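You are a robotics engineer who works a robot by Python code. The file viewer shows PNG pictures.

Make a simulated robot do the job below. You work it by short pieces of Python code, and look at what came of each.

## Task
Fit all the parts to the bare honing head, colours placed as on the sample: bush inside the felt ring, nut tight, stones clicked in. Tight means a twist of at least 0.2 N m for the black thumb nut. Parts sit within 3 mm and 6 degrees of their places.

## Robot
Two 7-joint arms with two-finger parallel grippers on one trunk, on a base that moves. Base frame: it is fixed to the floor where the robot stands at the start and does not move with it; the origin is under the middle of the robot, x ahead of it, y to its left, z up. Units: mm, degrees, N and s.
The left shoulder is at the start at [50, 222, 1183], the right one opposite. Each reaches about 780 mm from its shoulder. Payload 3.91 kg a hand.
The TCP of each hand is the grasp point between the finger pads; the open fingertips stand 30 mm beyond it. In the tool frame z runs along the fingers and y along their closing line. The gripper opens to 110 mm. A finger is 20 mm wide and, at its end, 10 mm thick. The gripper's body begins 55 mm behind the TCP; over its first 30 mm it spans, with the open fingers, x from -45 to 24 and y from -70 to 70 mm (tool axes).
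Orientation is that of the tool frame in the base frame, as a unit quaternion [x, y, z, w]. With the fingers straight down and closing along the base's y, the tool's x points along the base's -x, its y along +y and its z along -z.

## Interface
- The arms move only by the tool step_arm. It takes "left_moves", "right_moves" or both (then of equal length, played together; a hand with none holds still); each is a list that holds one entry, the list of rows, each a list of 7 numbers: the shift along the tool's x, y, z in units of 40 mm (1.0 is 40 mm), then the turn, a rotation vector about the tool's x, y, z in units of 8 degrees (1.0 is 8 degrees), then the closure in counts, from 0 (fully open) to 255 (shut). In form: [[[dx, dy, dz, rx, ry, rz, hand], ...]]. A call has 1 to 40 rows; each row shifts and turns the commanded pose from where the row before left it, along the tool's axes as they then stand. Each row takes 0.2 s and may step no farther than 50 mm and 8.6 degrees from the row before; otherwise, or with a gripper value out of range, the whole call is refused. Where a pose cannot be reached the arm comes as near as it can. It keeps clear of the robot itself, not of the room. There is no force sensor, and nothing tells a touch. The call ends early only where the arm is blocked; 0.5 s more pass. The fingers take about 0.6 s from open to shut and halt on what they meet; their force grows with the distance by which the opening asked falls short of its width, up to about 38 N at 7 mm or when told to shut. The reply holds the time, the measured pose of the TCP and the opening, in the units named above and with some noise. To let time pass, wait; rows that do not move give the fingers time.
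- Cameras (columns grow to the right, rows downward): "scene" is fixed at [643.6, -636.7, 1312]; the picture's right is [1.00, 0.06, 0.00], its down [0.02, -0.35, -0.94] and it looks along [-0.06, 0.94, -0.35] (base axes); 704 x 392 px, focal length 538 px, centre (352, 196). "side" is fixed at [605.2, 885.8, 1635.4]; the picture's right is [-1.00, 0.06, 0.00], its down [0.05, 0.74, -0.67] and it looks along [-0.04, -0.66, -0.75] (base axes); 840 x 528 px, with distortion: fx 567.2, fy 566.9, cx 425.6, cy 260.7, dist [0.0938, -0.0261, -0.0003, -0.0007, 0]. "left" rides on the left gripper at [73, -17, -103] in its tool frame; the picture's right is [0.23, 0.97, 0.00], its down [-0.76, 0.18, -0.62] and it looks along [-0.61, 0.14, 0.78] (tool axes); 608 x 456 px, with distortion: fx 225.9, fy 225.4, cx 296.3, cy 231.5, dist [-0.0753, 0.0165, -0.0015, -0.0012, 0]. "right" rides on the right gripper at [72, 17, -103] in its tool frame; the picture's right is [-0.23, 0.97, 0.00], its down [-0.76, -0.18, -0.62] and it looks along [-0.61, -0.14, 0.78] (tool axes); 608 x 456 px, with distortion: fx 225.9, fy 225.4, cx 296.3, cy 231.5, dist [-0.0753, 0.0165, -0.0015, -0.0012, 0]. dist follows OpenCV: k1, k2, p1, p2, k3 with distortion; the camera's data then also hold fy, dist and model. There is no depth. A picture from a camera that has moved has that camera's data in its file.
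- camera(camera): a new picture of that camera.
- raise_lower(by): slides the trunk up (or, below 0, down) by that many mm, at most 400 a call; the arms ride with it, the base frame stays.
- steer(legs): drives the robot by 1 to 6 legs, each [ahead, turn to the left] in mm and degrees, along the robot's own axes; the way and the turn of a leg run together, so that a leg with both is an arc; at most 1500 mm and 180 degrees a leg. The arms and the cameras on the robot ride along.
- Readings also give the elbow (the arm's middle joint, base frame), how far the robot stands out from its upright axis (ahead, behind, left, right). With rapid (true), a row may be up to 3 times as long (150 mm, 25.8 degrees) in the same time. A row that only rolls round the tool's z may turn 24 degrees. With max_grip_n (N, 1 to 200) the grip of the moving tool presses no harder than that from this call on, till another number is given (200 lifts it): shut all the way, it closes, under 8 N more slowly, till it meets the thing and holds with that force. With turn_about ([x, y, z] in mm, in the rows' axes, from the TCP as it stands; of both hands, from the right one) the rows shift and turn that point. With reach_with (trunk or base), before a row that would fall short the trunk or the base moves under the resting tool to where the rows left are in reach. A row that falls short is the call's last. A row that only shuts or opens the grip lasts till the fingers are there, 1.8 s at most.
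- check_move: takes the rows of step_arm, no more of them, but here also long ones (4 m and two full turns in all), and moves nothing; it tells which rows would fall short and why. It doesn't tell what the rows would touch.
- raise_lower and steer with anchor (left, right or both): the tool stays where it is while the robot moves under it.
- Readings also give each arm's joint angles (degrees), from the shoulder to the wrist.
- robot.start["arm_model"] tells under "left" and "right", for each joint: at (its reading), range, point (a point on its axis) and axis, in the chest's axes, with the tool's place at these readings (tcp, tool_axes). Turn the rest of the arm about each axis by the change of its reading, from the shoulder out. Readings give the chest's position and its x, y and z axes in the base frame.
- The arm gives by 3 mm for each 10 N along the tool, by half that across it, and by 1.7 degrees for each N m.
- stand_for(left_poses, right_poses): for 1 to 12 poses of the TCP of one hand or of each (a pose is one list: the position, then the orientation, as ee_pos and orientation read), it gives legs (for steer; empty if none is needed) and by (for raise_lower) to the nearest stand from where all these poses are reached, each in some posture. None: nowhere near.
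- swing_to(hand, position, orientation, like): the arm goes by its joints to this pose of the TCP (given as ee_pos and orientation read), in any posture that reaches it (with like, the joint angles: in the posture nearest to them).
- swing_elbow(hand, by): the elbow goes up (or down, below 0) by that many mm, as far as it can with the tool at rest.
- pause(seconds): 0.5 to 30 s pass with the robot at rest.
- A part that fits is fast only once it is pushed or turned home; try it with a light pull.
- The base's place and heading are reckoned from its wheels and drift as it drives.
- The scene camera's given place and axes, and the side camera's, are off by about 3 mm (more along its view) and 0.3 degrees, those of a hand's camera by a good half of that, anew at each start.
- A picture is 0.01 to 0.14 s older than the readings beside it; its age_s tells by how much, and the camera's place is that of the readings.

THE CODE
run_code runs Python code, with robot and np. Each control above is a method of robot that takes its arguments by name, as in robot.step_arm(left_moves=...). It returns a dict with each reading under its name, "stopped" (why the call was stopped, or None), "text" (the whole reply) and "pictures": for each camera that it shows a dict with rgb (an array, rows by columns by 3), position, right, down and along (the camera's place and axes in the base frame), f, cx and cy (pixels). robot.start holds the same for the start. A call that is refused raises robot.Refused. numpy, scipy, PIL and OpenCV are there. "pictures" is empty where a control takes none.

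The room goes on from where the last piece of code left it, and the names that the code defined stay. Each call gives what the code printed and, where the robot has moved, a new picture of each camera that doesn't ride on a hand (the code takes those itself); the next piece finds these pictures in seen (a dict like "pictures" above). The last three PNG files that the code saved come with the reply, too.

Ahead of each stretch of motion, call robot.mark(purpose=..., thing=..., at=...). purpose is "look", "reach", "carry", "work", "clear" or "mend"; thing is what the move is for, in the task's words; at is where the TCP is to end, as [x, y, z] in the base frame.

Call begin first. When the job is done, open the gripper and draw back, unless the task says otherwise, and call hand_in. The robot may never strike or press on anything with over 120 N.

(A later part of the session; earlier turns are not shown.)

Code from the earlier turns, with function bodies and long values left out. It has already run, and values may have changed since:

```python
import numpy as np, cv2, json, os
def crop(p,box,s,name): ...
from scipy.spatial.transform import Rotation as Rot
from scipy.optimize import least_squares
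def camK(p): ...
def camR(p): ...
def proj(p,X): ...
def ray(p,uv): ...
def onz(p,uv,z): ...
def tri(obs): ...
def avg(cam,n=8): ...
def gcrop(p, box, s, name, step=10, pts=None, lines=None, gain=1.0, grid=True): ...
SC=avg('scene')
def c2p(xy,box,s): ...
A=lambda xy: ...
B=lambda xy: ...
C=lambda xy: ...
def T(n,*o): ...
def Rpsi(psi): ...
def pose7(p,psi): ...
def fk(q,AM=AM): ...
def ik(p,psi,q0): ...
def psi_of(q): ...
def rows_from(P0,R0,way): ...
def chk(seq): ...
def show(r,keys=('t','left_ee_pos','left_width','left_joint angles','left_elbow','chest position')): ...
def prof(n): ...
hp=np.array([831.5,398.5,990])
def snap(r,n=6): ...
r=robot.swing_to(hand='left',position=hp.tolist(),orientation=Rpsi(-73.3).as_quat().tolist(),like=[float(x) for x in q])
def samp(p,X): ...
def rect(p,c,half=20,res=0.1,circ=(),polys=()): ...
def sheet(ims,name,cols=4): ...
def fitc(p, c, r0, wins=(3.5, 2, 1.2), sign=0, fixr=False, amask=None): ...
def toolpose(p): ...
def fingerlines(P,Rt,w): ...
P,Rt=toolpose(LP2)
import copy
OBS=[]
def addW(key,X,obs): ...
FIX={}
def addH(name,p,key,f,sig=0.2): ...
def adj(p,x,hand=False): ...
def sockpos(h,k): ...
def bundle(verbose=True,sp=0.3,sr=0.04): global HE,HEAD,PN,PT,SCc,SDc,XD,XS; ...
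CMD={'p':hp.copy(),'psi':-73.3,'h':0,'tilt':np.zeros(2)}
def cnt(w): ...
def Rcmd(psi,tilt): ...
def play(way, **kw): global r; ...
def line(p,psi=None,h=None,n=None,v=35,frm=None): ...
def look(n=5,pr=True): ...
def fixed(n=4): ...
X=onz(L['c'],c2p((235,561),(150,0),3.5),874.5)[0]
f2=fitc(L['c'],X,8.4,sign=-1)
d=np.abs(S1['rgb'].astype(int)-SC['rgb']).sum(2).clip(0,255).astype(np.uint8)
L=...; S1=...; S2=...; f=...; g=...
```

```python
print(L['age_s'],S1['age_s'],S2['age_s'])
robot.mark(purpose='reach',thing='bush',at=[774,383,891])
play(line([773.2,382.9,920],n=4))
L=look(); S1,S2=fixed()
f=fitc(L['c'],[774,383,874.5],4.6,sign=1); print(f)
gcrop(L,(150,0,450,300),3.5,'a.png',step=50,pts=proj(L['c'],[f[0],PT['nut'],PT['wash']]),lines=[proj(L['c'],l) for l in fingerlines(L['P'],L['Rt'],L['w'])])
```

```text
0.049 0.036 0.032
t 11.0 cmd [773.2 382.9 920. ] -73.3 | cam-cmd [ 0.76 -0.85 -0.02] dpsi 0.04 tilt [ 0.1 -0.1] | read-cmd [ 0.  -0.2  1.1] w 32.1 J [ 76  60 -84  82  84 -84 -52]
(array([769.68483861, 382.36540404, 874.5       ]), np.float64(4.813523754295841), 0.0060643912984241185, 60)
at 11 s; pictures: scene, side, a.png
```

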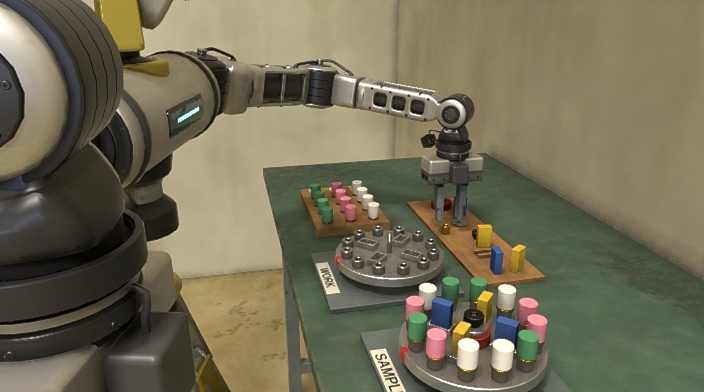

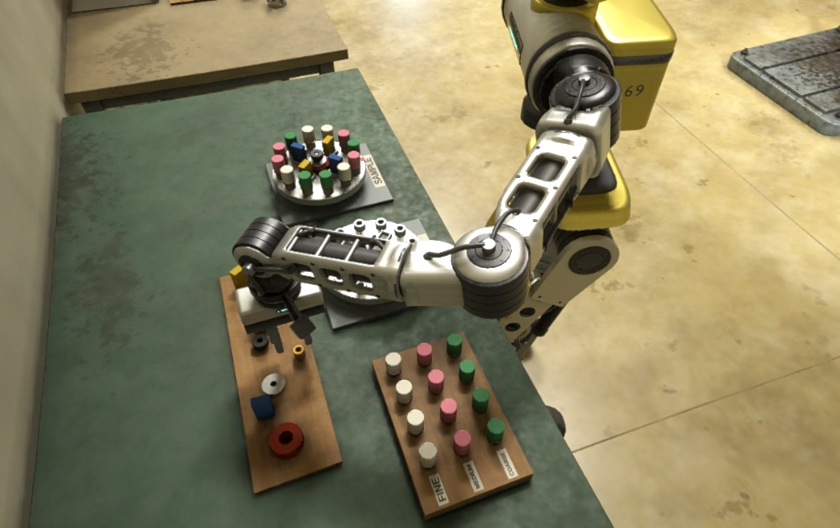

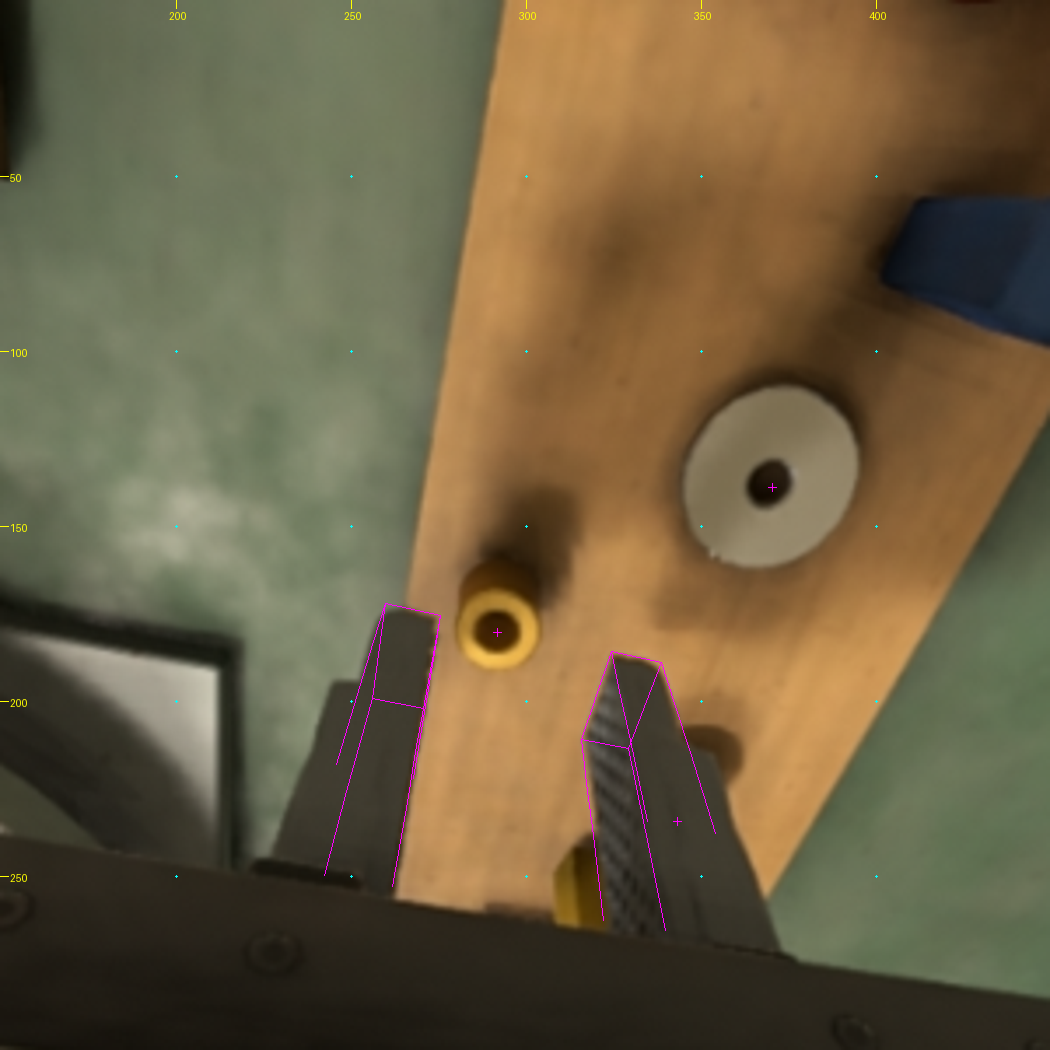

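```python
g=fitc(S2,f[0],4.6,sign=1); print(g)
assert np.linalg.norm(g[0]-f[0])<1.5
err=L['P']-CMD['p']
tgt=np.array([*f[0][:2],891.5])-err
play(line(tgt,n=3))
play([(tgt,CMD['psi'],255)],max_grip_n=20)
L=look()
f3=fitc(L['c'],f[0],4.6,sign=1); print(f3, L['Rt'].T@(f3[0]-L['P']))
gcrop(L,(220,130,380,280),6,'a.png',step=50,pts=proj(L['c'],[f3[0]]),lines=[proj(L['c'],l) for l in fingerlines(L['P'],L['Rt'],L['w'])],gain=1.3)
```

```text
(array([770.49961313, 381.65937029, 874.5       ]), np.float64(4.684388506126011), 0.09652498895320456, 60)
t 13.0 cmd [768.92 383.22 891.52] -73.3 | cam-cmd [ 1.21 -0.77  0.13] dpsi -0.10 tilt [-0.06 -0.17] | read-cmd [ 0.4 -0.8  0.7] w 16.5 J [ 73  60 -84  81  83 -80 -52]
(array([770.43690306, 381.62532646, 874.5       ]), np.float64(4.797892600039167), 0.0917468749554302, 60) [-0.82766832  0.09100202 17.15540524]
at 13 s; pictures: scene, side, a.png
```

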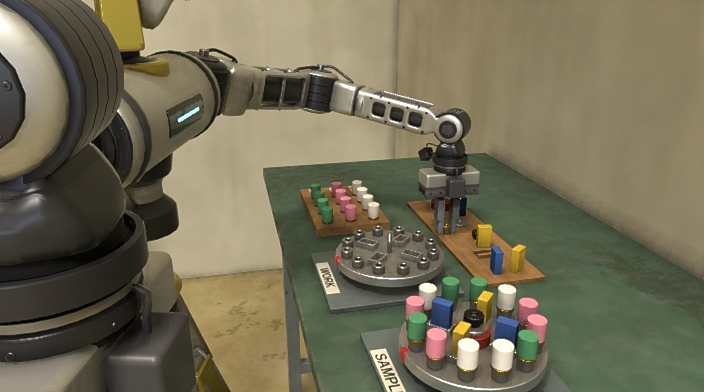

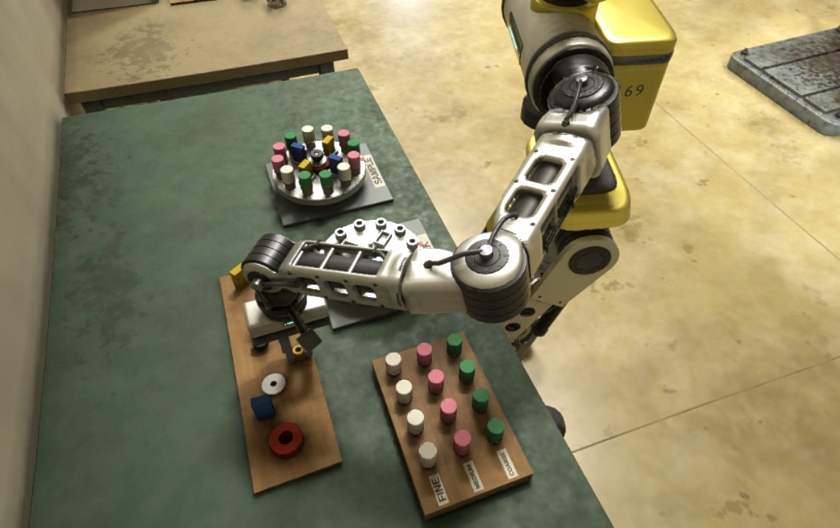

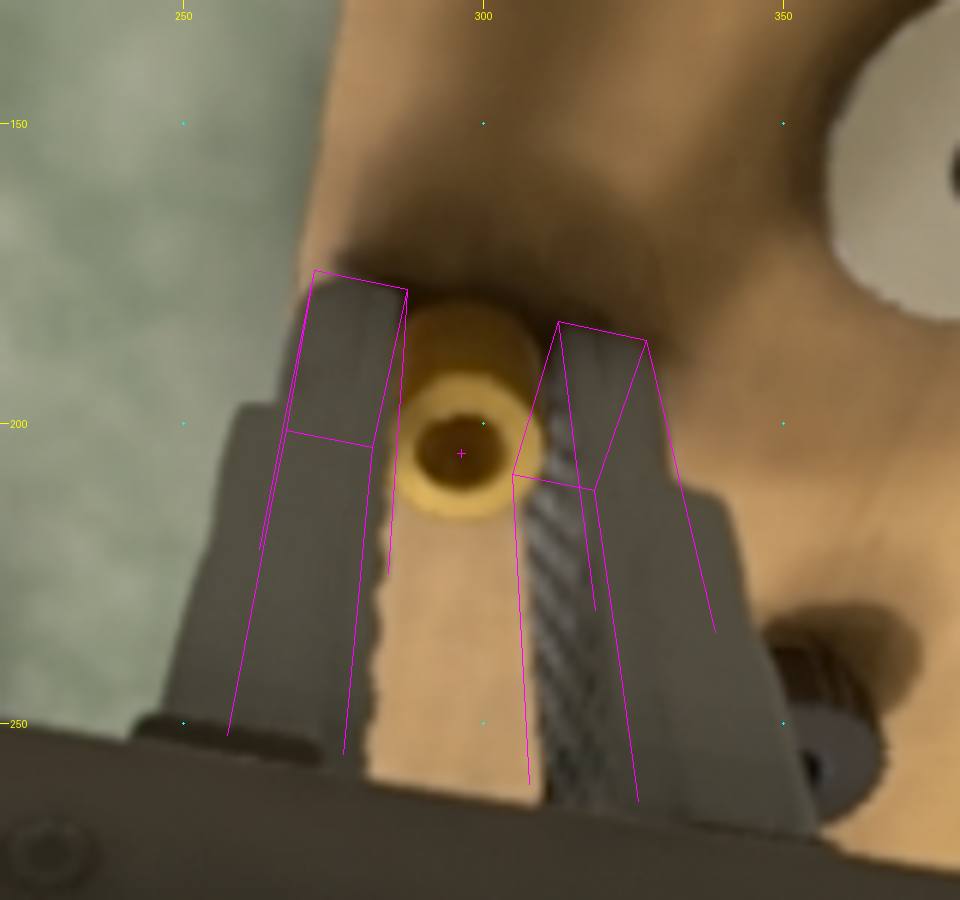

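```python
def arc(pts,psi=None,h=None,v=36,rad=25,turn=(0.0,1.0),hs=0.0,nmin=0):
    # flowing path through corner points; yaw changes over the part 'turn' of the path; grip changes from part hs on
    P=[CMD['p']]+[np.array(p,float) for p in pts]; psi=CMD['psi'] if psi is None else psi; h=CMD['h'] if h is None else h
    D=[P[0]]
    for i in range(1,len(P)-1):
        a,b,c=P[i-1],P[i],P[i+1]; la,lc=np.linalg.norm(a-b),np.linalg.norm(c-b)
        ra_=min(rad,la*(0.7 if i==1 else 0.5)); rc_=min(rad*2,lc*(0.7 if i==len(P)-2 else 0.5)) if abs((a-b)[2])>0.8*la else min(rad,lc*(0.7 if i==len(P)-2 else 0.5))
        if abs((c-b)[2])>0.8*lc: ra_=min(2*rad,la*0.5)
        u=b+(a-b)/la*ra_; w=b+(c-b)/lc*rc_
        D+=[(1-t)**2*u+2*t*(1-t)*b+t*t*w for t in np.linspace(0,1,12)]
    D.append(P[-1]); D=np.array(D); s=np.r_[0,np.cumsum(np.linalg.norm(np.diff(D,axis=0),axis=1))]
    n=int(max(nmin,2,np.ceil(s[-1]/v)))
    while True:
        u=prof(n); ys=CMD['psi']+(psi-CMD['psi'])*np.clip((u-turn[0])/(turn[1]-turn[0]),0,1)
        if np.abs(np.diff(np.r_[CMD['psi'],ys])).max()<8.4: break
        n+=1
    return [(np.array([np.interp(t*s[-1],s,D[:,j]) for j in range(3)]),y,h if t>=hs else CMD['h']) for t,y in zip(u,ys)]
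print('washer now',fitc(L['c'],PT['wash'],4.8,sign=1)[0]-PT['wash'])
INH=L['Rt'].T@(f3[0]-L['P'])
robot.mark(purpose='carry',thing='bush',at=[HEAD[0],HEAD[1],929])
hc=HEAD[:3].copy()
play(arc([CMD['p']+[0,0,88],[hc[0]-1,hc[1]+1,978]],rad=40))
L=look()
def ringpts(c,r_,n=40): a=np.linspace(0,2*np.pi,n); return np.c_[c[0]+r_*np.cos(a),c[1]+r_*np.sin(a),np.full(n,c[2])]
gcrop(L,(100,0,500,300),3.2,'a.png',step=50,pts=proj(L['c'],[sockpos(HEAD,k) for k in range(12)]+[[hc[0],hc[1],931.5],[hc[0],hc[1],894.5]]))
```

```text
washer now [-0.66373131 -0.69078089  0.        ]
t 15.1 cmd [654.63 211.82 978.  ] -73.3 | cam-cmd [-0.6   0.04  1.48] dpsi -0.09 tilt [ 0.   -0.16] | read-cmd [-0.3  0.3 -0.3] w 16.6 J [ 80  58 -81 122  85 -93  -9]
at 15 s; pictures: scene, side, a.png
```

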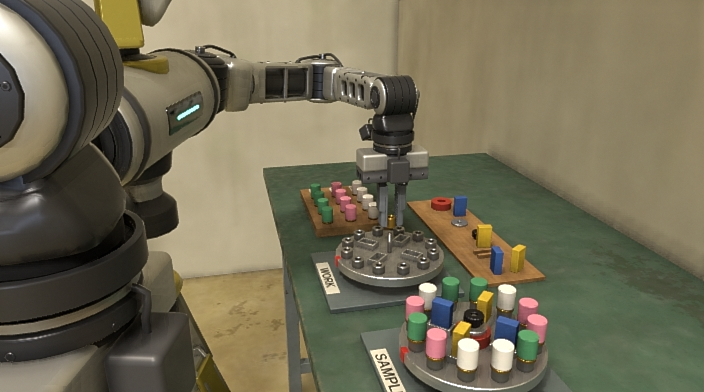

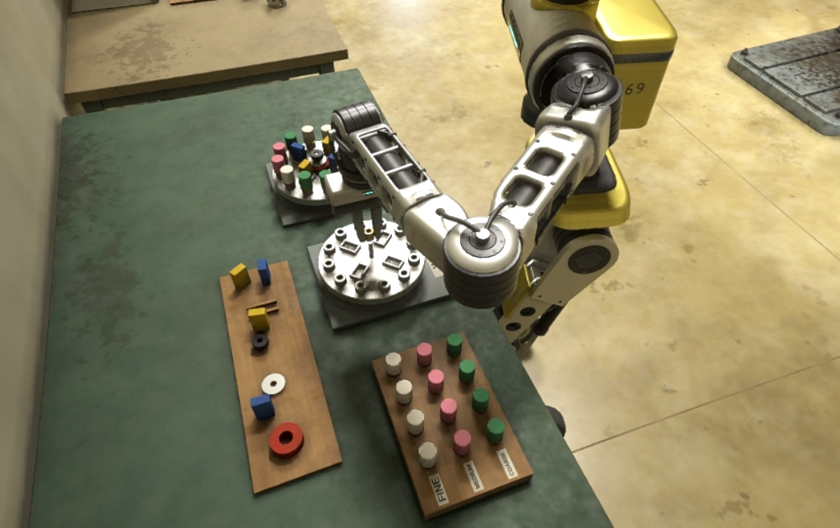

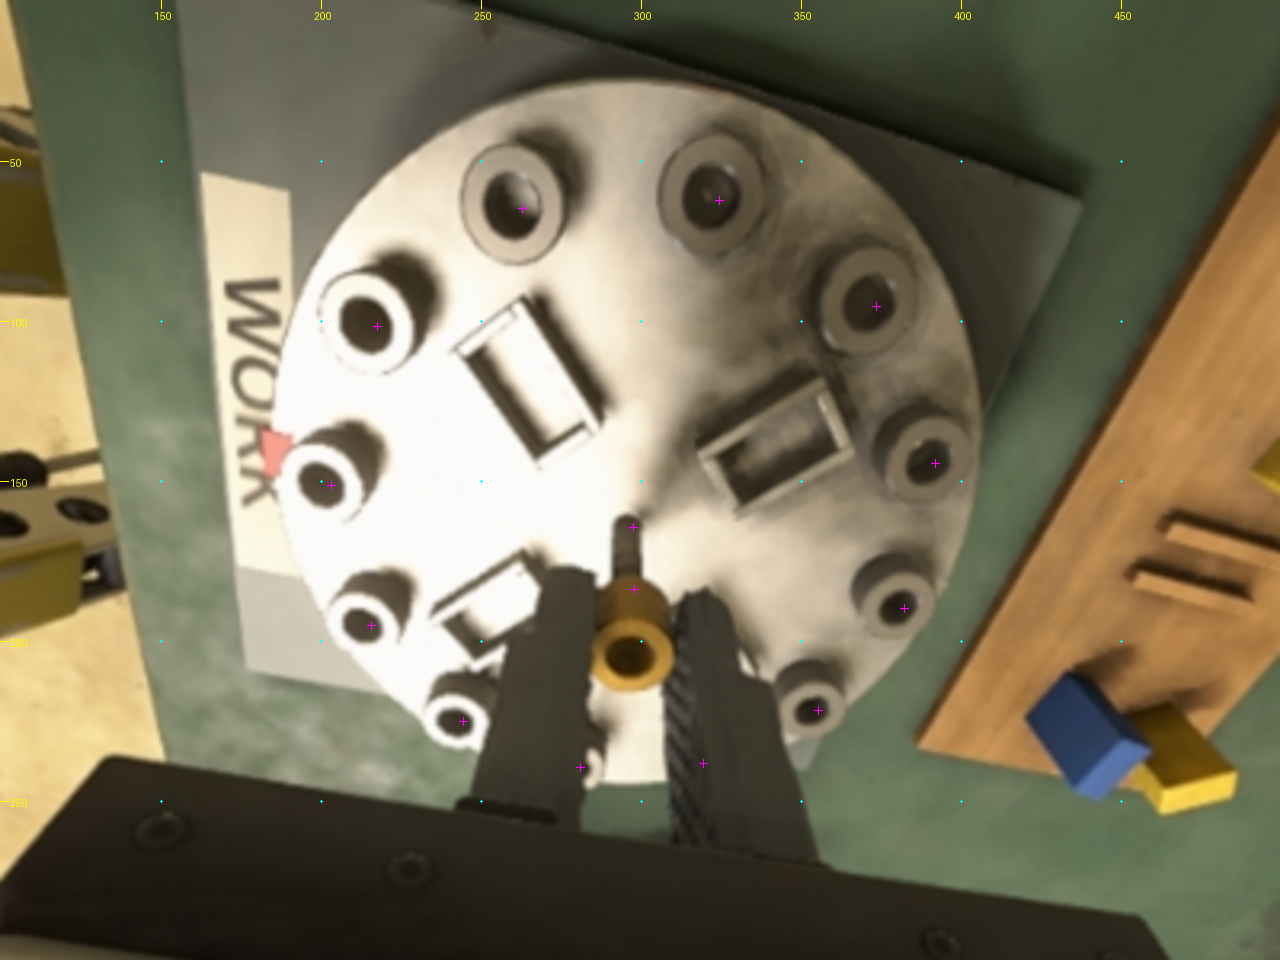

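```python
def visible(L,X,marg=6,held=None):
    # is the point X in the picture and clear of fingers/body/held part?
    u=proj(L['c'],X)[0]
    if not(8<u[0]<600 and 8<u[1]<448): return False
    m=L.get('_mask')
    if m is None:
        m=np.zeros((456,608),np.uint8); P,Rt=L['P'],L['Rt']; w=L['w']
        for s in (1,-1):
            for (t,z0,z1) in ((10,0,30),(15,-55,2)):
                box=np.array([[x,s*y,z] for x in (-10,10) for y in (w/2,w/2+t) for z in (z0,z1)])
                cv2.fillConvexPoly(m,cv2.convexHull(proj(L['c'],box@Rt.T+P).round().astype(np.int32)),1)
        if held is not None:
            rr_,z0,z1=held; pts_=np.vstack([ringpts([0,0,z0],rr_),ringpts([0,0,z1],rr_)])
            cv2.fillConvexPoly(m,cv2.convexHull(proj(L['c'],pts_@Rt.T+P).round().astype(np.int32)),1)
        cv2.fillConvexPoly(m,np.array([[134,234],[455,283],[560,455],[0,455],[0,330],[75,270]]),1)
        L['_mask']=m
    uu=proj(L['c'],ringpts(X,marg,12)).round().astype(int)
    if (uu<2).any() or (uu[:,0]>605).any() or (uu[:,1]>453).any(): return False
    return not m[uu[:,1],uu[:,0]].any()
def locate(L,feats,held=None,pr=True,img=None,sp=2.0,sr=0.15):
    # feats: list of (name,X,r,sign)
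    x=np.zeros(6); use=[f_ for f_ in feats if visible(L,f_[1],f_[2]+1.5,held)]
    for it in range(2):
        c=adj(L,HE+x); obs=[]
        for n_,X,r0,sg in use:
            f=fitc(c,X,r0,sign=sg,wins=(3.5,2,1.2) if it==0 else (1.5,1.2))
            if f is None or f[2]>0.3 or abs(f[1]-r0)>0.8 or f[3]<45: continue
            obs.append((n_,np.array(X),proj(c,f[0])[0],f[1]))
        Xs=np.array([o[1] for o in obs]); U=np.array([o[2] for o in obs])
        s=least_squares(lambda x:np.r_[((proj(adj(L,HE+x),Xs)-U)/0.15).ravel(),x/[sp,sp,sp,sr,sr,sr]],x,loss='soft_l1',f_scale=1.5); x=s.x
    c=adj(L,HE+x); e=proj(c,Xs)-U
    L['x']=x; L['cc']=c; L['Pt'],L['Rtt']=toolpose(adj(L,x)); L['obs']=obs
    L['psit']=np.degrees(np.arctan2(-L['Rtt'][1,0],-L['Rtt'][0,0]))
    if pr: print('locate n=%d rms %.2f px'%(len(obs),np.sqrt((e**2).mean())),'x',x.round(2),'true-cmd',(L['Pt']-L['cmd']['p']).round(2),'true-read',(L['Pt']-L['ee']).round(2),'tilt',np.degrees(L['Rtt'][:2,2]).round(2),'dpsi %.2f'%((L['psit']-L['cmd']['psi']+180)%360-180))
    L['res']={o[0]:e_.round(2) for o,e_ in zip(obs,e)}
    return L
def sockfeats(ks=range(12)): return [(('S',k),sockpos(HEAD,k),5.2,1) for k in ks]
locate(L,sockfeats(),held=(9,17,35)); print(L['res'],[round(o[3],2) for o in L['obs']])
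LB=L
Xb=L['Pt']+L['Rtt']@INH
fb=fitc(L['cc'],Xb,4.7,sign=1); print('bush',fb,L['Rtt'].T@(fb[0]-L['Pt']),'minus post',fb[0]-hc)
S1,S2=fixed()
ln=[ringpts(fb[0],8.5),ringpts(fb[0]-[0,0,17.5],8.5),ringpts([hc[0],hc[1],931.5],4),ringpts([hc[0],hc[1],894.5],4)]
sheet([gcrop(S1,(370,200,412,262),14,None,lines=[proj(S1,l) for l in ln],gain=1.2),gcrop(S2,(350,205,392,267),14,None,lines=[proj(S2,l) for l in ln])],'a.png')
sheet([gcrop(S1,(370,200,412,262),14,None,gain=1.2),gcrop(S2,(350,205,392,267),14,None)],'b.png')
gcrop(L,(260,145,335,225),12,'c.png',lines=[proj(L['cc'],l) for l in ln],gain=1.3)
```

```text
locate n=9 rms 0.09 px x [ 1.52 -0.12  0.86 -0.03 -0.16 -0.03] true-cmd [1.23 0.63 0.7 ] true-read [1.56 0.35 1.  ] tilt [ 0.12 -0.06] dpsi -0.02
{('S', 0): array([-0.02, -0.12]), ('S', 1): array([0.02, 0.01]), ('S', 5): array([ 0.1 , -0.09]), ('S', 6): array([0.1 , 0.07]), ('S', 7): array([-0.  , -0.05]), ('S', 8): array([-0.05,  0.1 ]), ('S', 9): array([0.08, 0.03]), ('S', 10): array([-0.24,  0.09]), ('S', 11): array([ 0.02, -0.08])} [np.float64(5.57), np.float64(5.41), np.float64(5.15), np.float64(5.14), np.float64(5.3), np.float64(5.47), np.float64(5.49), np.float64(5.75), np.float64(5.62)]
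bush (array([656.12691087, 211.73301213, 961.54546757]), np.float64(4.798040449781583), 0.09575975020235364, 60) [-0.7320393   0.01898    17.15513281] minus post [ 0.49632406  0.91470771 53.25494782]
at 15 s; pictures: a.png, b.png, c.png
```

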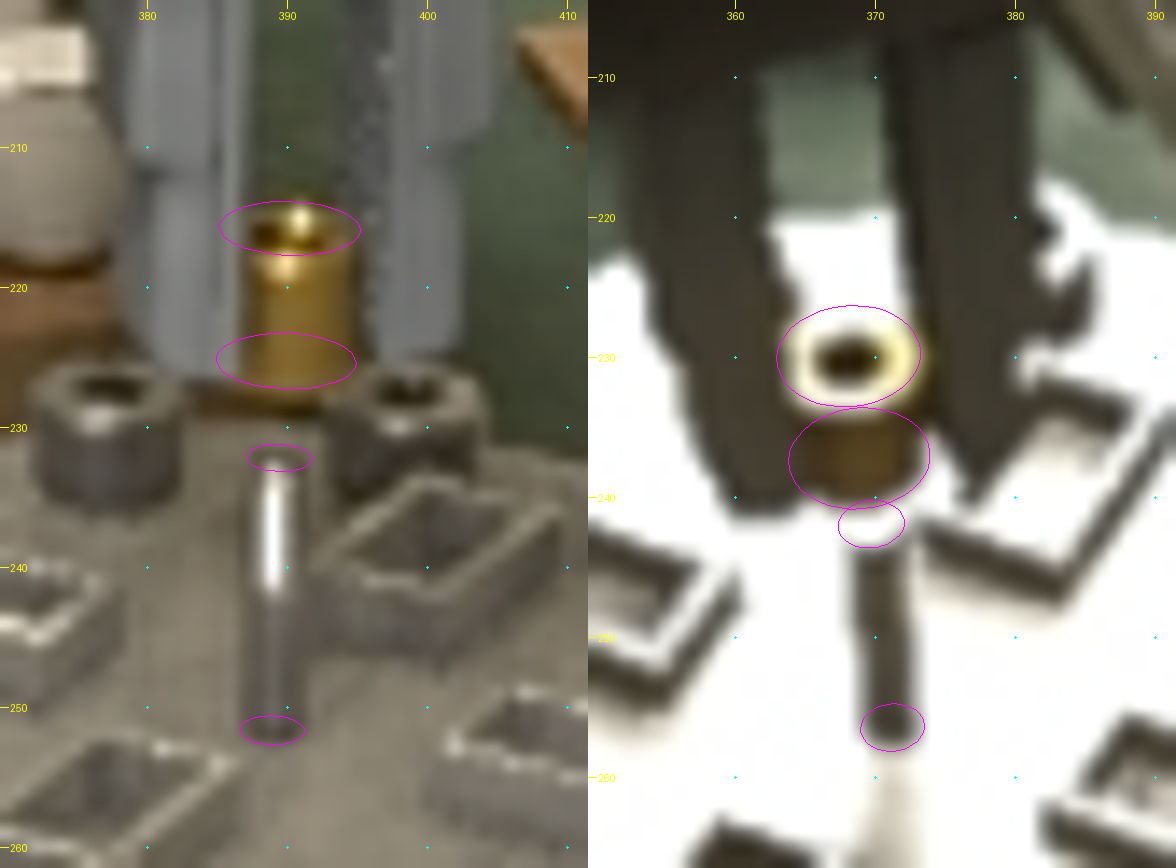

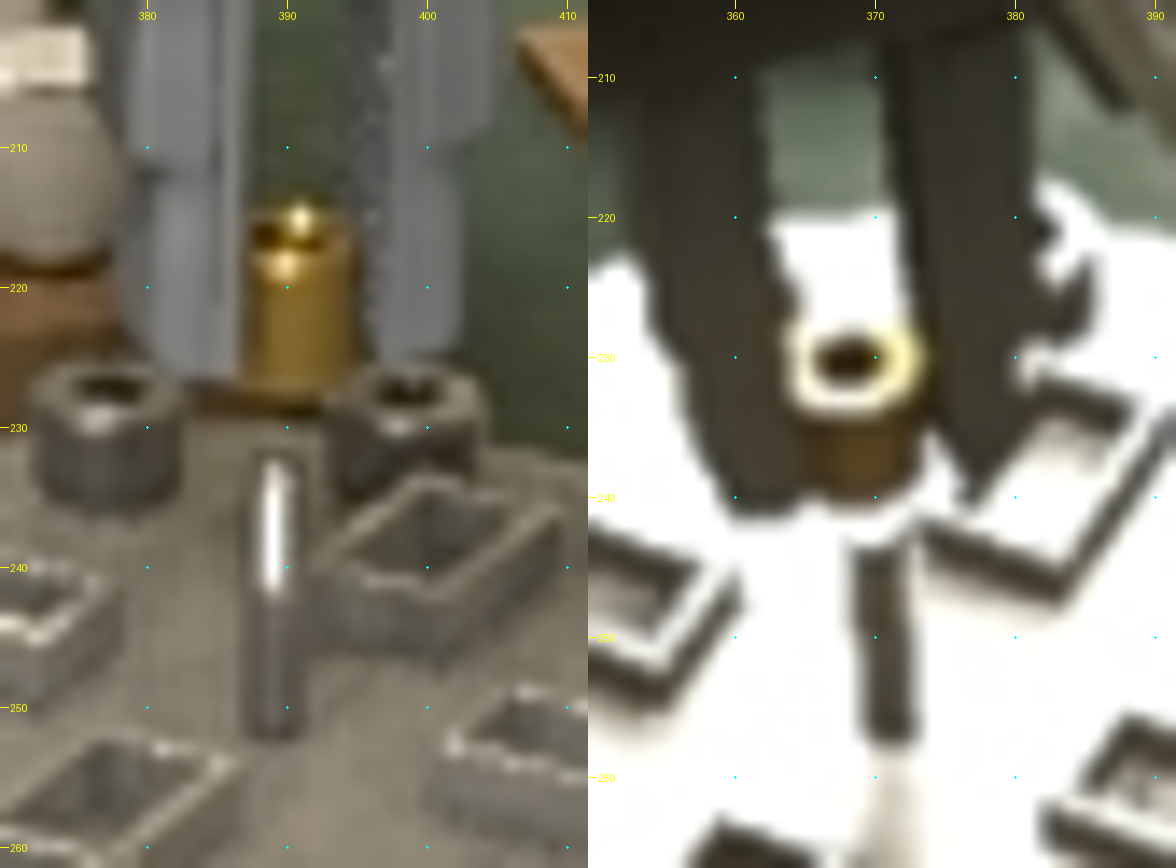

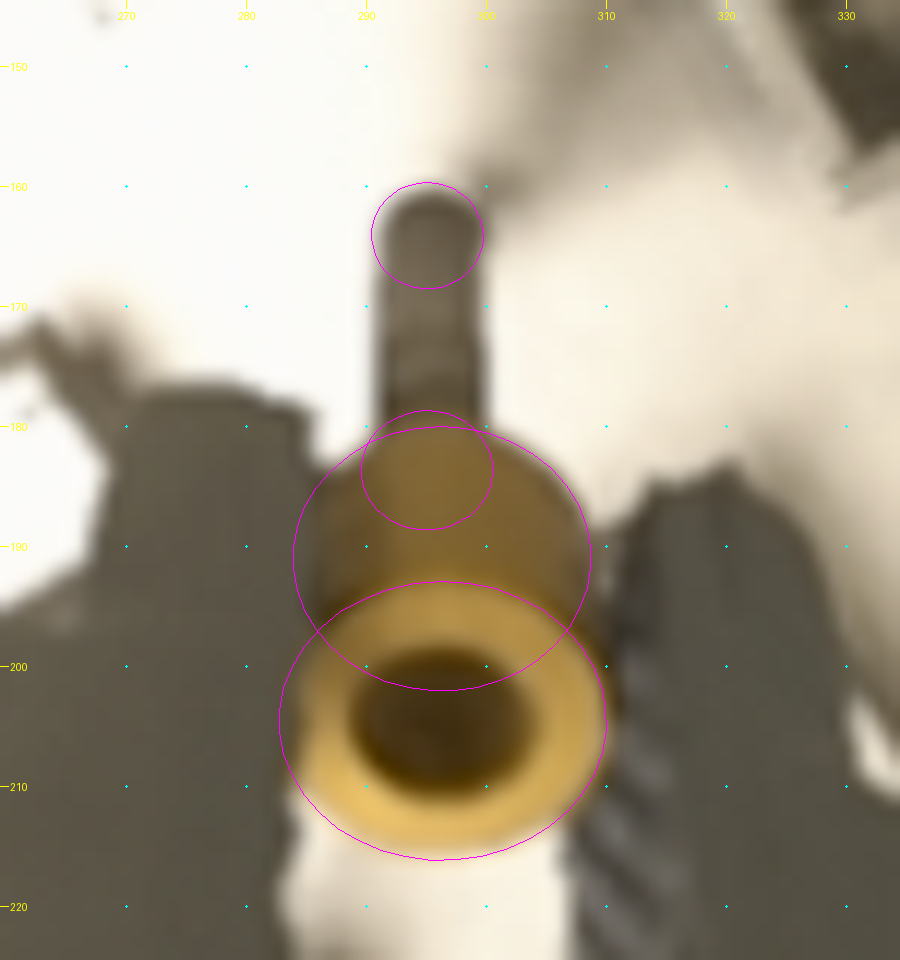

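```python
INH=np.array([-1.05,0.08,17.7])
p0_=CMD['p']+[-0.55,-0.65,0]
play([(p0_+[0,0,-5],-73.3,255),(p0_+[0,0,-10],-73.3,255),(p0_+[0,0,-14],-73.3,255),(p0_+[0,0,-18],-73.3,255)])
L=look(); locate(L,sockfeats(),held=(9,17,35))
fb=fitc(L['cc'],L['Pt']+L['Rtt']@INH,4.7,sign=1); print('bush',fb,L['Rtt'].T@(fb[0]-L['Pt']),'minus post',fb[0]-hc)
gcrop(L,(260,145,335,225),8,'c.png',gain=1.3)
```

```text
t 16.4 cmd [654.08 211.17 960.  ] -73.3 | cam-cmd [-0.31 -0.4   1.39] dpsi -0.03 tilt [-0.13 -0.07] | read-cmd [1.2 0.5 0.1] w 16.2 J [ 77  57 -82 122  83 -91  -9]
locate n=9 rms 0.10 px x [ 1.84  0.38  0.67  0.02 -0.15 -0.14] true-cmd [1.96 0.04 1.12] true-read [ 0.74 -0.49  1.02] tilt [0.05 0.02] dpsi -0.04
bush (array([656.43667309, 210.3042068 , 943.4205306 ]), np.float64(4.799535809653423), 0.09418348299006081, 60) [-0.98363424  0.10353084 17.70002829] minus post [ 0.80608628 -0.51409762 35.13001084]
at 16 s; pictures: scene, side, c.png
```

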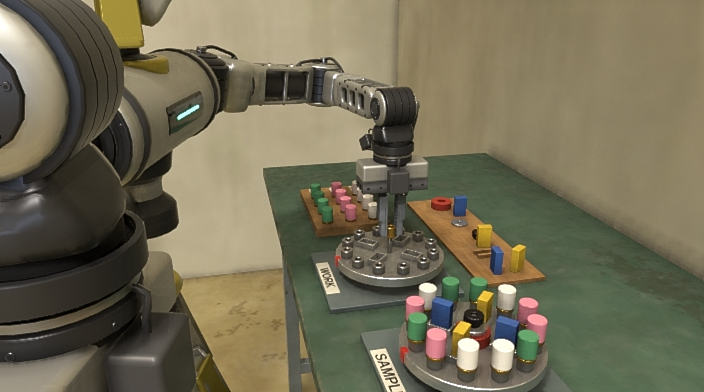

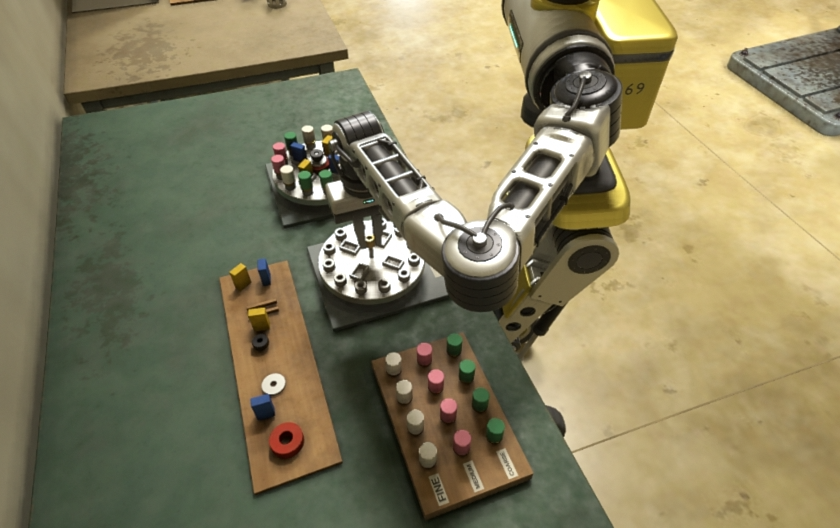

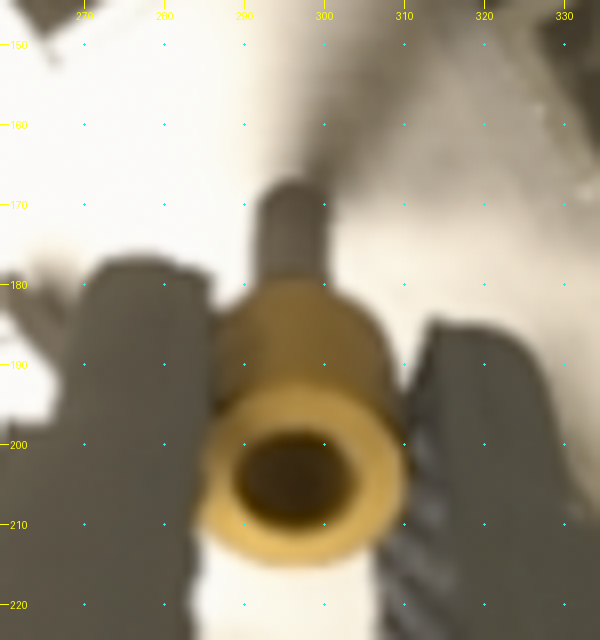

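```python
play(line(CMD['p']+[-0.7,0.45,-31.0],n=4))
L=look(); locate(L,sockfeats(),held=(9,17,35))
fb=fitc(L['cc'],L['Pt']+L['Rtt']@INH,4.7,sign=1); print('bush',fb,L['Rtt'].T@(fb[0]-L['Pt']),'minus post',fb[0]-hc)
gcrop(L,(240,145,355,235),7,'c.png',gain=1.3)
assert abs(fb[0][2]-912.3)<1.5 and np.linalg.norm((L['Rtt'].T@(fb[0]-L['Pt']))[:2]-INH[:2])<1
robot.mark(purpose='clear',thing='bush',at=(CMD['p']+[0,0,45]).tolist())
play([(CMD['p'],-73.3,cnt(30))])
robot.mark(purpose='reach',thing='felt ring',at=[*PT['ring'][:2],892])
play(arc([CMD['p']+[0,0,62],[*PT['ring'][:2],975],[*PT['ring'][:2],922]],h=cnt(62),hs=0.15,rad=20))
L=look()
f=fitc(L['c'],PT['ring'],9.5,sign=1); f2=fitc(L['c'],PT['ring'],22); print(f,f2)
gcrop(L,(150,50,450,300),3.5,'a.png',step=50,pts=proj(L['c'],[f[0],PT['ring']]))
```

```text
t 17.6 cmd [653.38 211.62 929.  ] -73.3 | cam-cmd [ 0.38 -0.76  1.43] dpsi -0.06 tilt [-0.   -0.11] | read-cmd [0.1 0.3 1.9] w 15.9 J [ 74  57 -84 121  78 -88 -10]
locate n=9 rms 0.30 px x [ 1.03 -0.22  0.19  0.13 -0.2  -0.1 ] true-cmd [ 1.75 -0.19  1.31] true-read [ 1.63 -0.47 -0.59] tilt [ 0.25 -0.12] dpsi -0.02
bush (array([655.75062938, 210.42674031, 912.61548749]), np.float64(5.093618842901917), 0.18437216610875404, 53) [-1.08242131  0.24035879 17.70067535] minus post [ 0.12004257 -0.3915641   4.32496773]
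t 21.1 cmd [774.13 524.8  922.  ] -73.3 | cam-cmd [1.03 0.38 0.87] dpsi -0.10 tilt [-0.15  0.03] | read-cmd [-0.6  1.1  0.1] w 61.9 J [ 75  61 -80  55  86 -84 -80]
(array([773.95494541, 525.63755599, 873.57959849]), np.float64(9.490077456384379), 0.12012931035781209, 60) (array([773.72261907, 525.71421333, 873.57959849]), np.float64(22.38631332412297), 0.11555603192530899, 60)
at 21 s; pictures: scene, side, c.png, a.png
```

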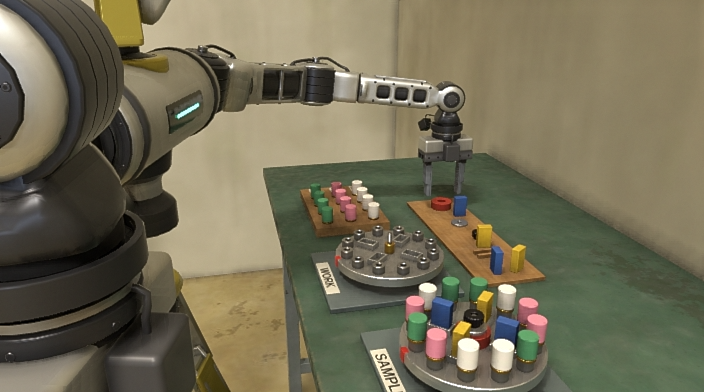

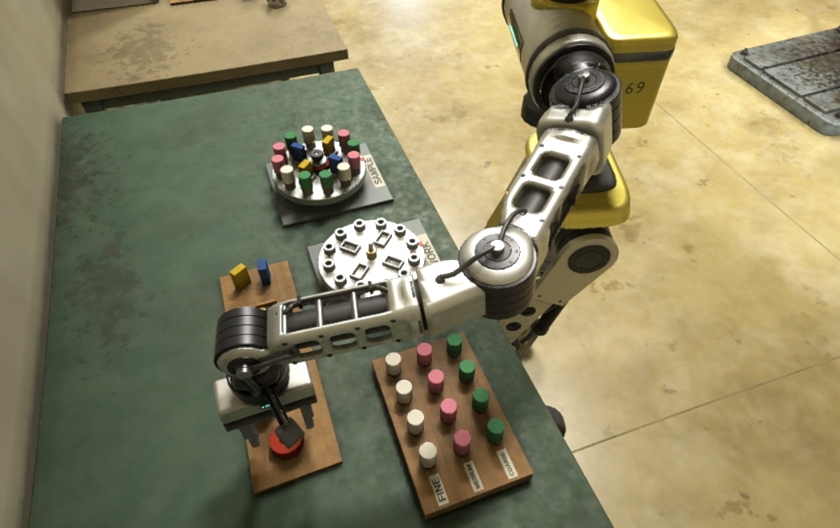

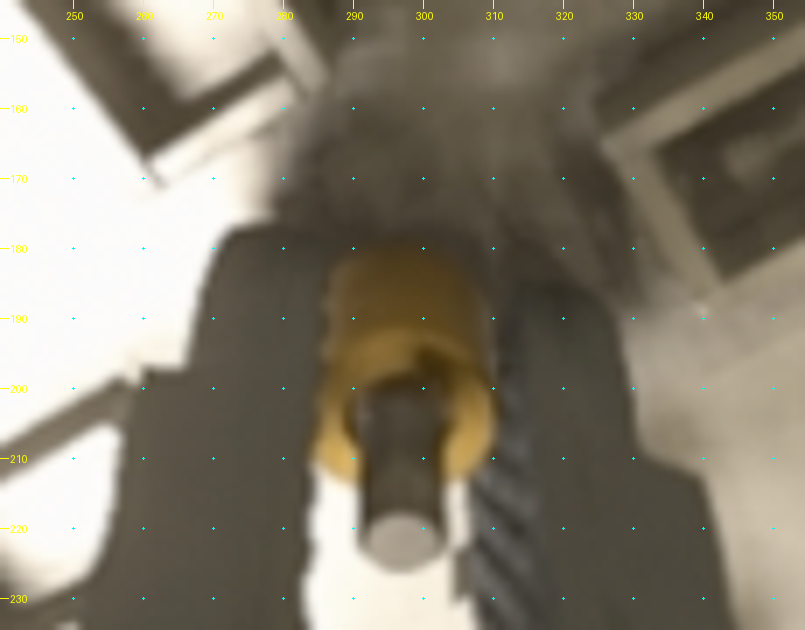

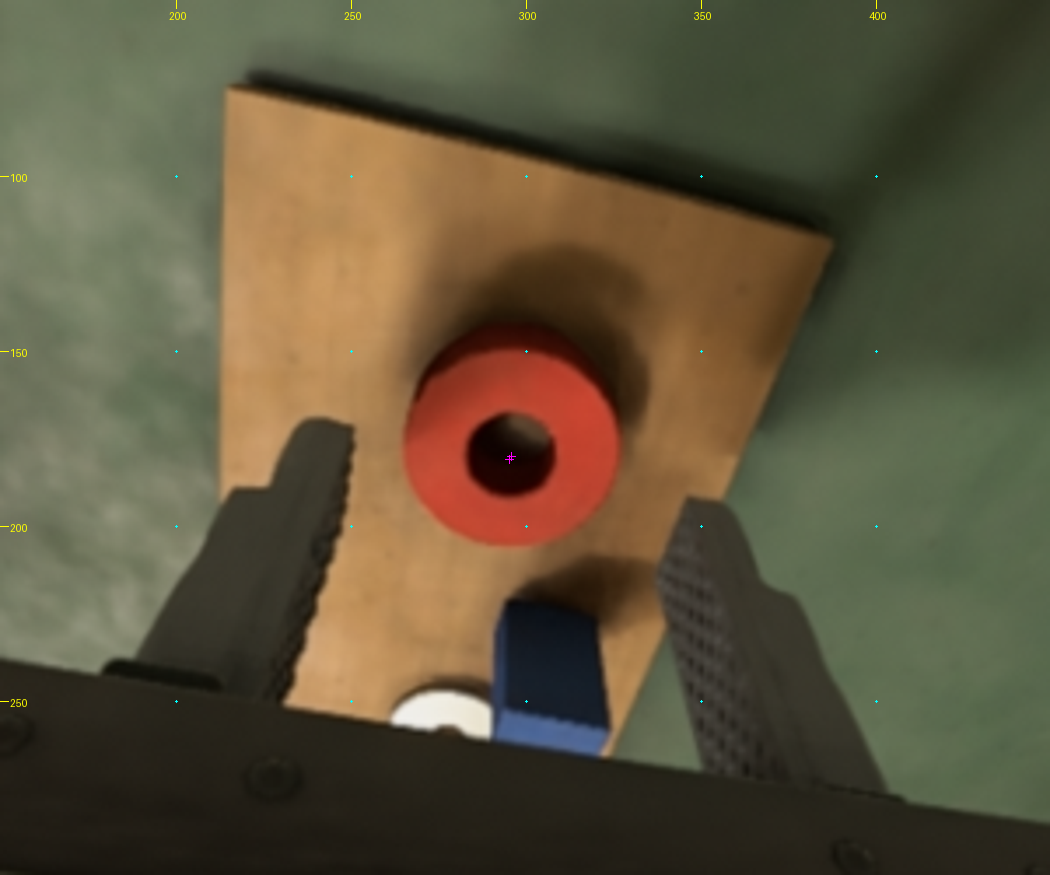

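```python
err=L['P']-CMD['p']
tgt=np.array([*f[0][:2],893.5])-err
play(line(tgt,n=3,h=cnt(54)))
play([(tgt,CMD['psi'],255)],max_grip_n=20)
L=look()
f3=fitc(L['c'],f[0],9.5,sign=1); INH=L['Rt'].T@(f3[0]-L['P']); print(f3,INH)
assert 40<L['w']<47
robot.mark(purpose='carry',thing='felt ring',at=[HEAD[0],HEAD[1],931])
ERRH=np.array([1.5,0.2,1.0])
o=Rpsi(-73.3).apply(INH*[1,1,0])
play(arc([CMD['p']+[0,0,80],np.array([hc[0],hc[1],974])-o-ERRH],rad=40))
L=look(); locate(L,sockfeats(),held=(23,19,37))
fb=fitc(L['cc'],L['Pt']+L['Rtt']@INH,9.5,sign=1); print('ring',fb,L['Rtt'].T@(fb[0]-L['Pt']),'minus post',fb[0]-hc)
S1,S2=fixed()
ln=[ringpts(fb[0],9.5),ringpts(fb[0],22.5),ringpts(fb[0]-[0,0,16],22.5),ringpts([hc[0],hc[1],931.5],4),ringpts([hc[0],hc[1],912],8.5)]
sheet([gcrop(S1,(365,200,415,262),12,None,lines=[proj(S1,l) for l in ln],gain=1.2),gcrop(S2,(345,205,395,267),12,None,lines=[proj(S2,l) for l in ln])],'a.png')
gcrop(L,(230,130,365,250),7,'c.png',lines=[proj(L['cc'],l) for l in ln],gain=1.3)
```

```text
t 23.0 cmd [772.93 525.25 892.63] -73.3 | cam-cmd [ 1.01 -1.78 -0.26] dpsi -0.19 tilt [-0.16 -0.06] | read-cmd [ 1.8  0.3 -0.7] w 41.7 J [ 71  60 -80  53  86 -80 -81]
(array([773.59504645, 524.12438815, 873.57959849]), np.float64(9.473186007246339), 0.17409317559921586, 60) [ 0.72646816 -0.08390224 18.78596698]
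t 25.8 cmd [654.42 209.95 973.  ] -73.3 | cam-cmd [ 2.21 -2.45  1.66] dpsi -0.15 tilt [-0.02 -0.06] | read-cmd [ 1.5 -0.7 -0.5] w 41.7 J [ 78  57 -81 122  84 -93  -9]
locate n=9 rms 0.10 px x [ 0.42 -1.   -0.13 -0.11 -0.25 -0.07] true-cmd [ 2.54 -1.04  0.99] true-read [ 1.06 -0.29  1.49] tilt [0.13 0.15] dpsi -0.04
ring (array([656.74461699, 209.20463935, 955.20133688]), np.float64(9.241942865950923), 0.22677038281807133, 46) [ 0.31113175 -0.17320604 18.78491829] minus post [ 1.11403018 -1.61366507 46.91081712]
at 26 s; pictures: scene, side, a.png, c.png
```

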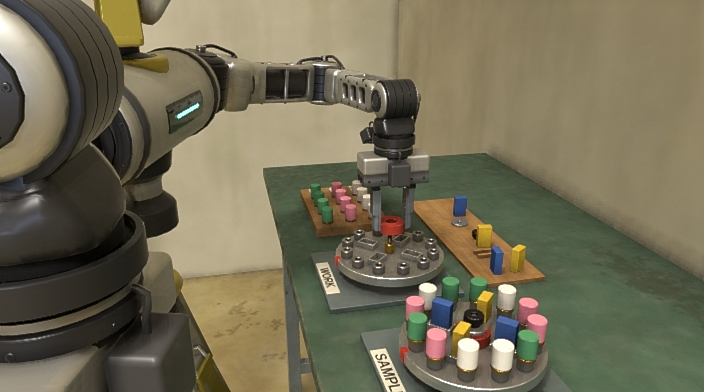

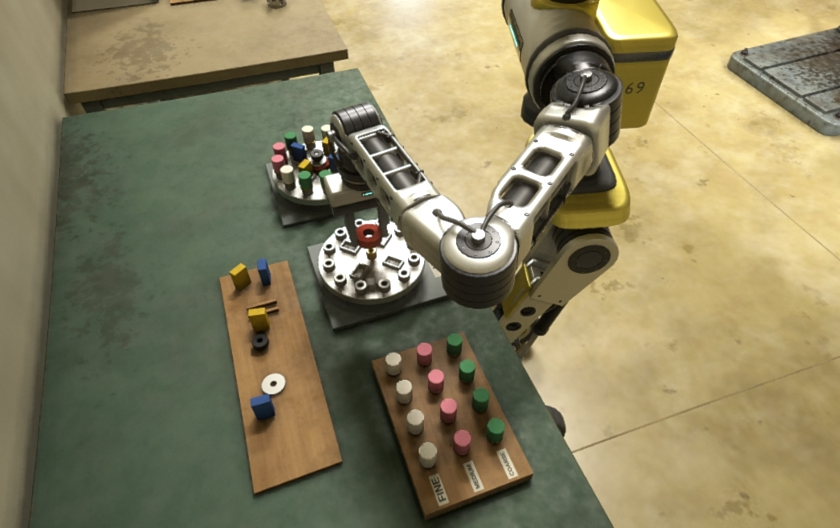

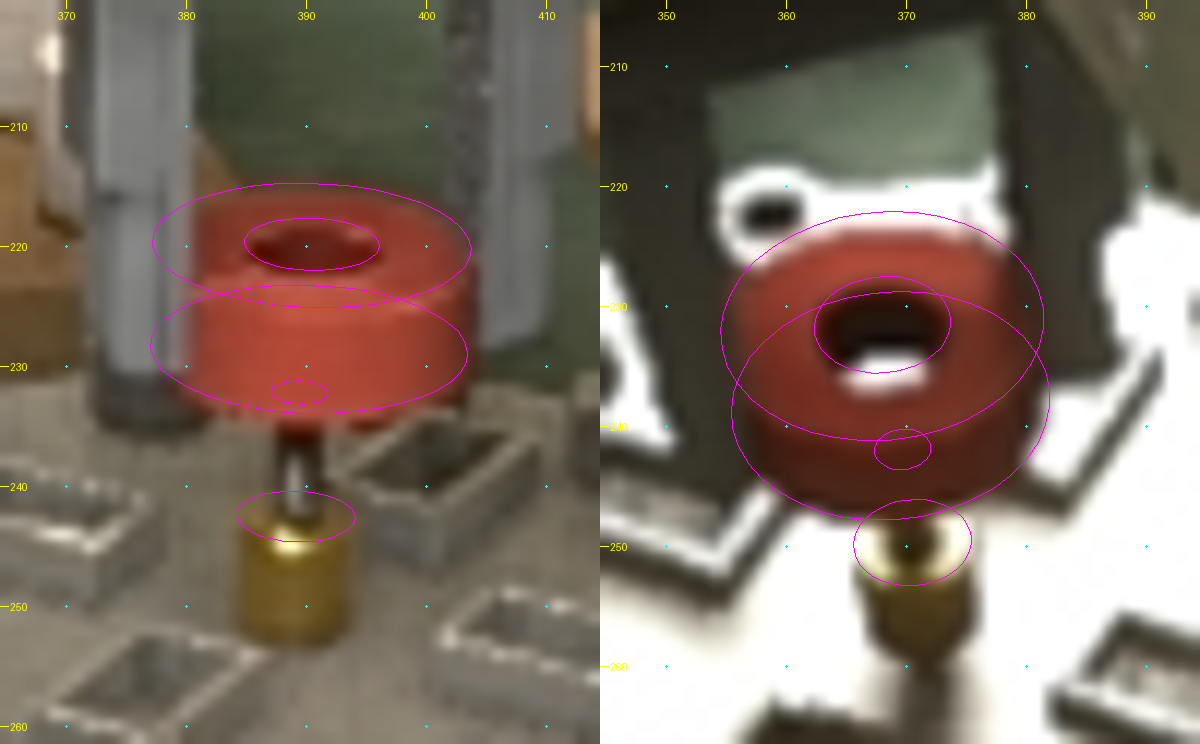

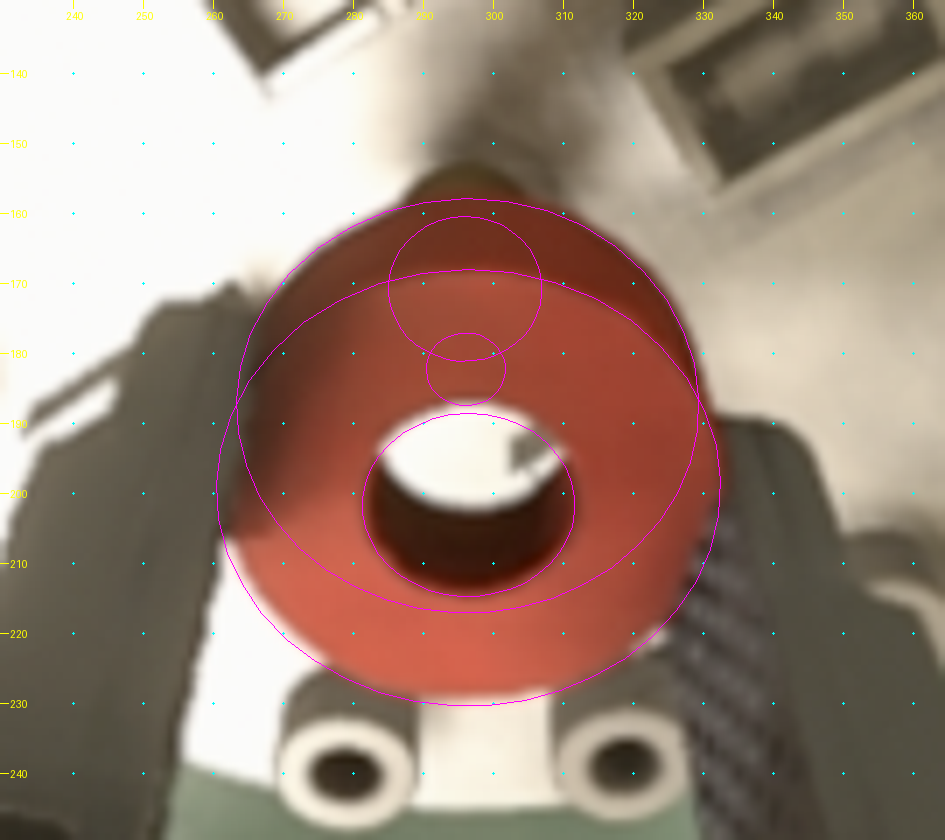

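```python
INH=np.array([0.6,0.0,19.7])
def ringcheck():
    global L,fb
    L=look(); locate(L,sockfeats(),held=(23,19,37))
    X=L['Pt']+L['Rtt']@INH; print('ring by grip',X-hc, 'bottom',X[2]-16); return X
play(line(CMD['p']+[-1.3,1.3,-23],n=3))
X=ringcheck()
S1,S2=fixed()
ln=[ringpts(X,9.5),ringpts(X,22.5),ringpts(X-[0,0,16],22.5),ringpts([hc[0],hc[1],931.5],4),ringpts([hc[0],hc[1],912],8.5)]
sheet([gcrop(S1,(365,210,415,262),12,None,lines=[proj(S1,l) for l in ln],gain=1.2),gcrop(S2,(345,215,395,267),12,None,lines=[proj(S2,l) for l in ln])],'a.png')
gcrop(L,(230,130,365,250),7,'c.png',lines=[proj(L['cc'],l) for l in ln],gain=1.3)
```

```text
t 26.8 cmd [653.12 211.25 950.  ] -73.3 | cam-cmd [ 0.56 -1.29 -0.4 ] dpsi -0.07 tilt [-0.15  0.  ] | read-cmd [ 0.4  0.4 -1.6] w 41.7 J [ 75  57 -82 122  81 -90  -9]
locate n=8 rms 0.17 px x [ 1.5  -0.12 -0.39 -0.02 -0.12 -0.11] true-cmd [ 1.91 -0.08 -0.2 ] true-read [ 1.53 -0.43  1.4 ] tilt [-0.02  0.1 ] dpsi -0.09
ring by grip [-0.77500258  0.95922618 21.81378899] bottom 914.1043087467696
at 27 s; pictures: scene, side, a.png, c.png
```

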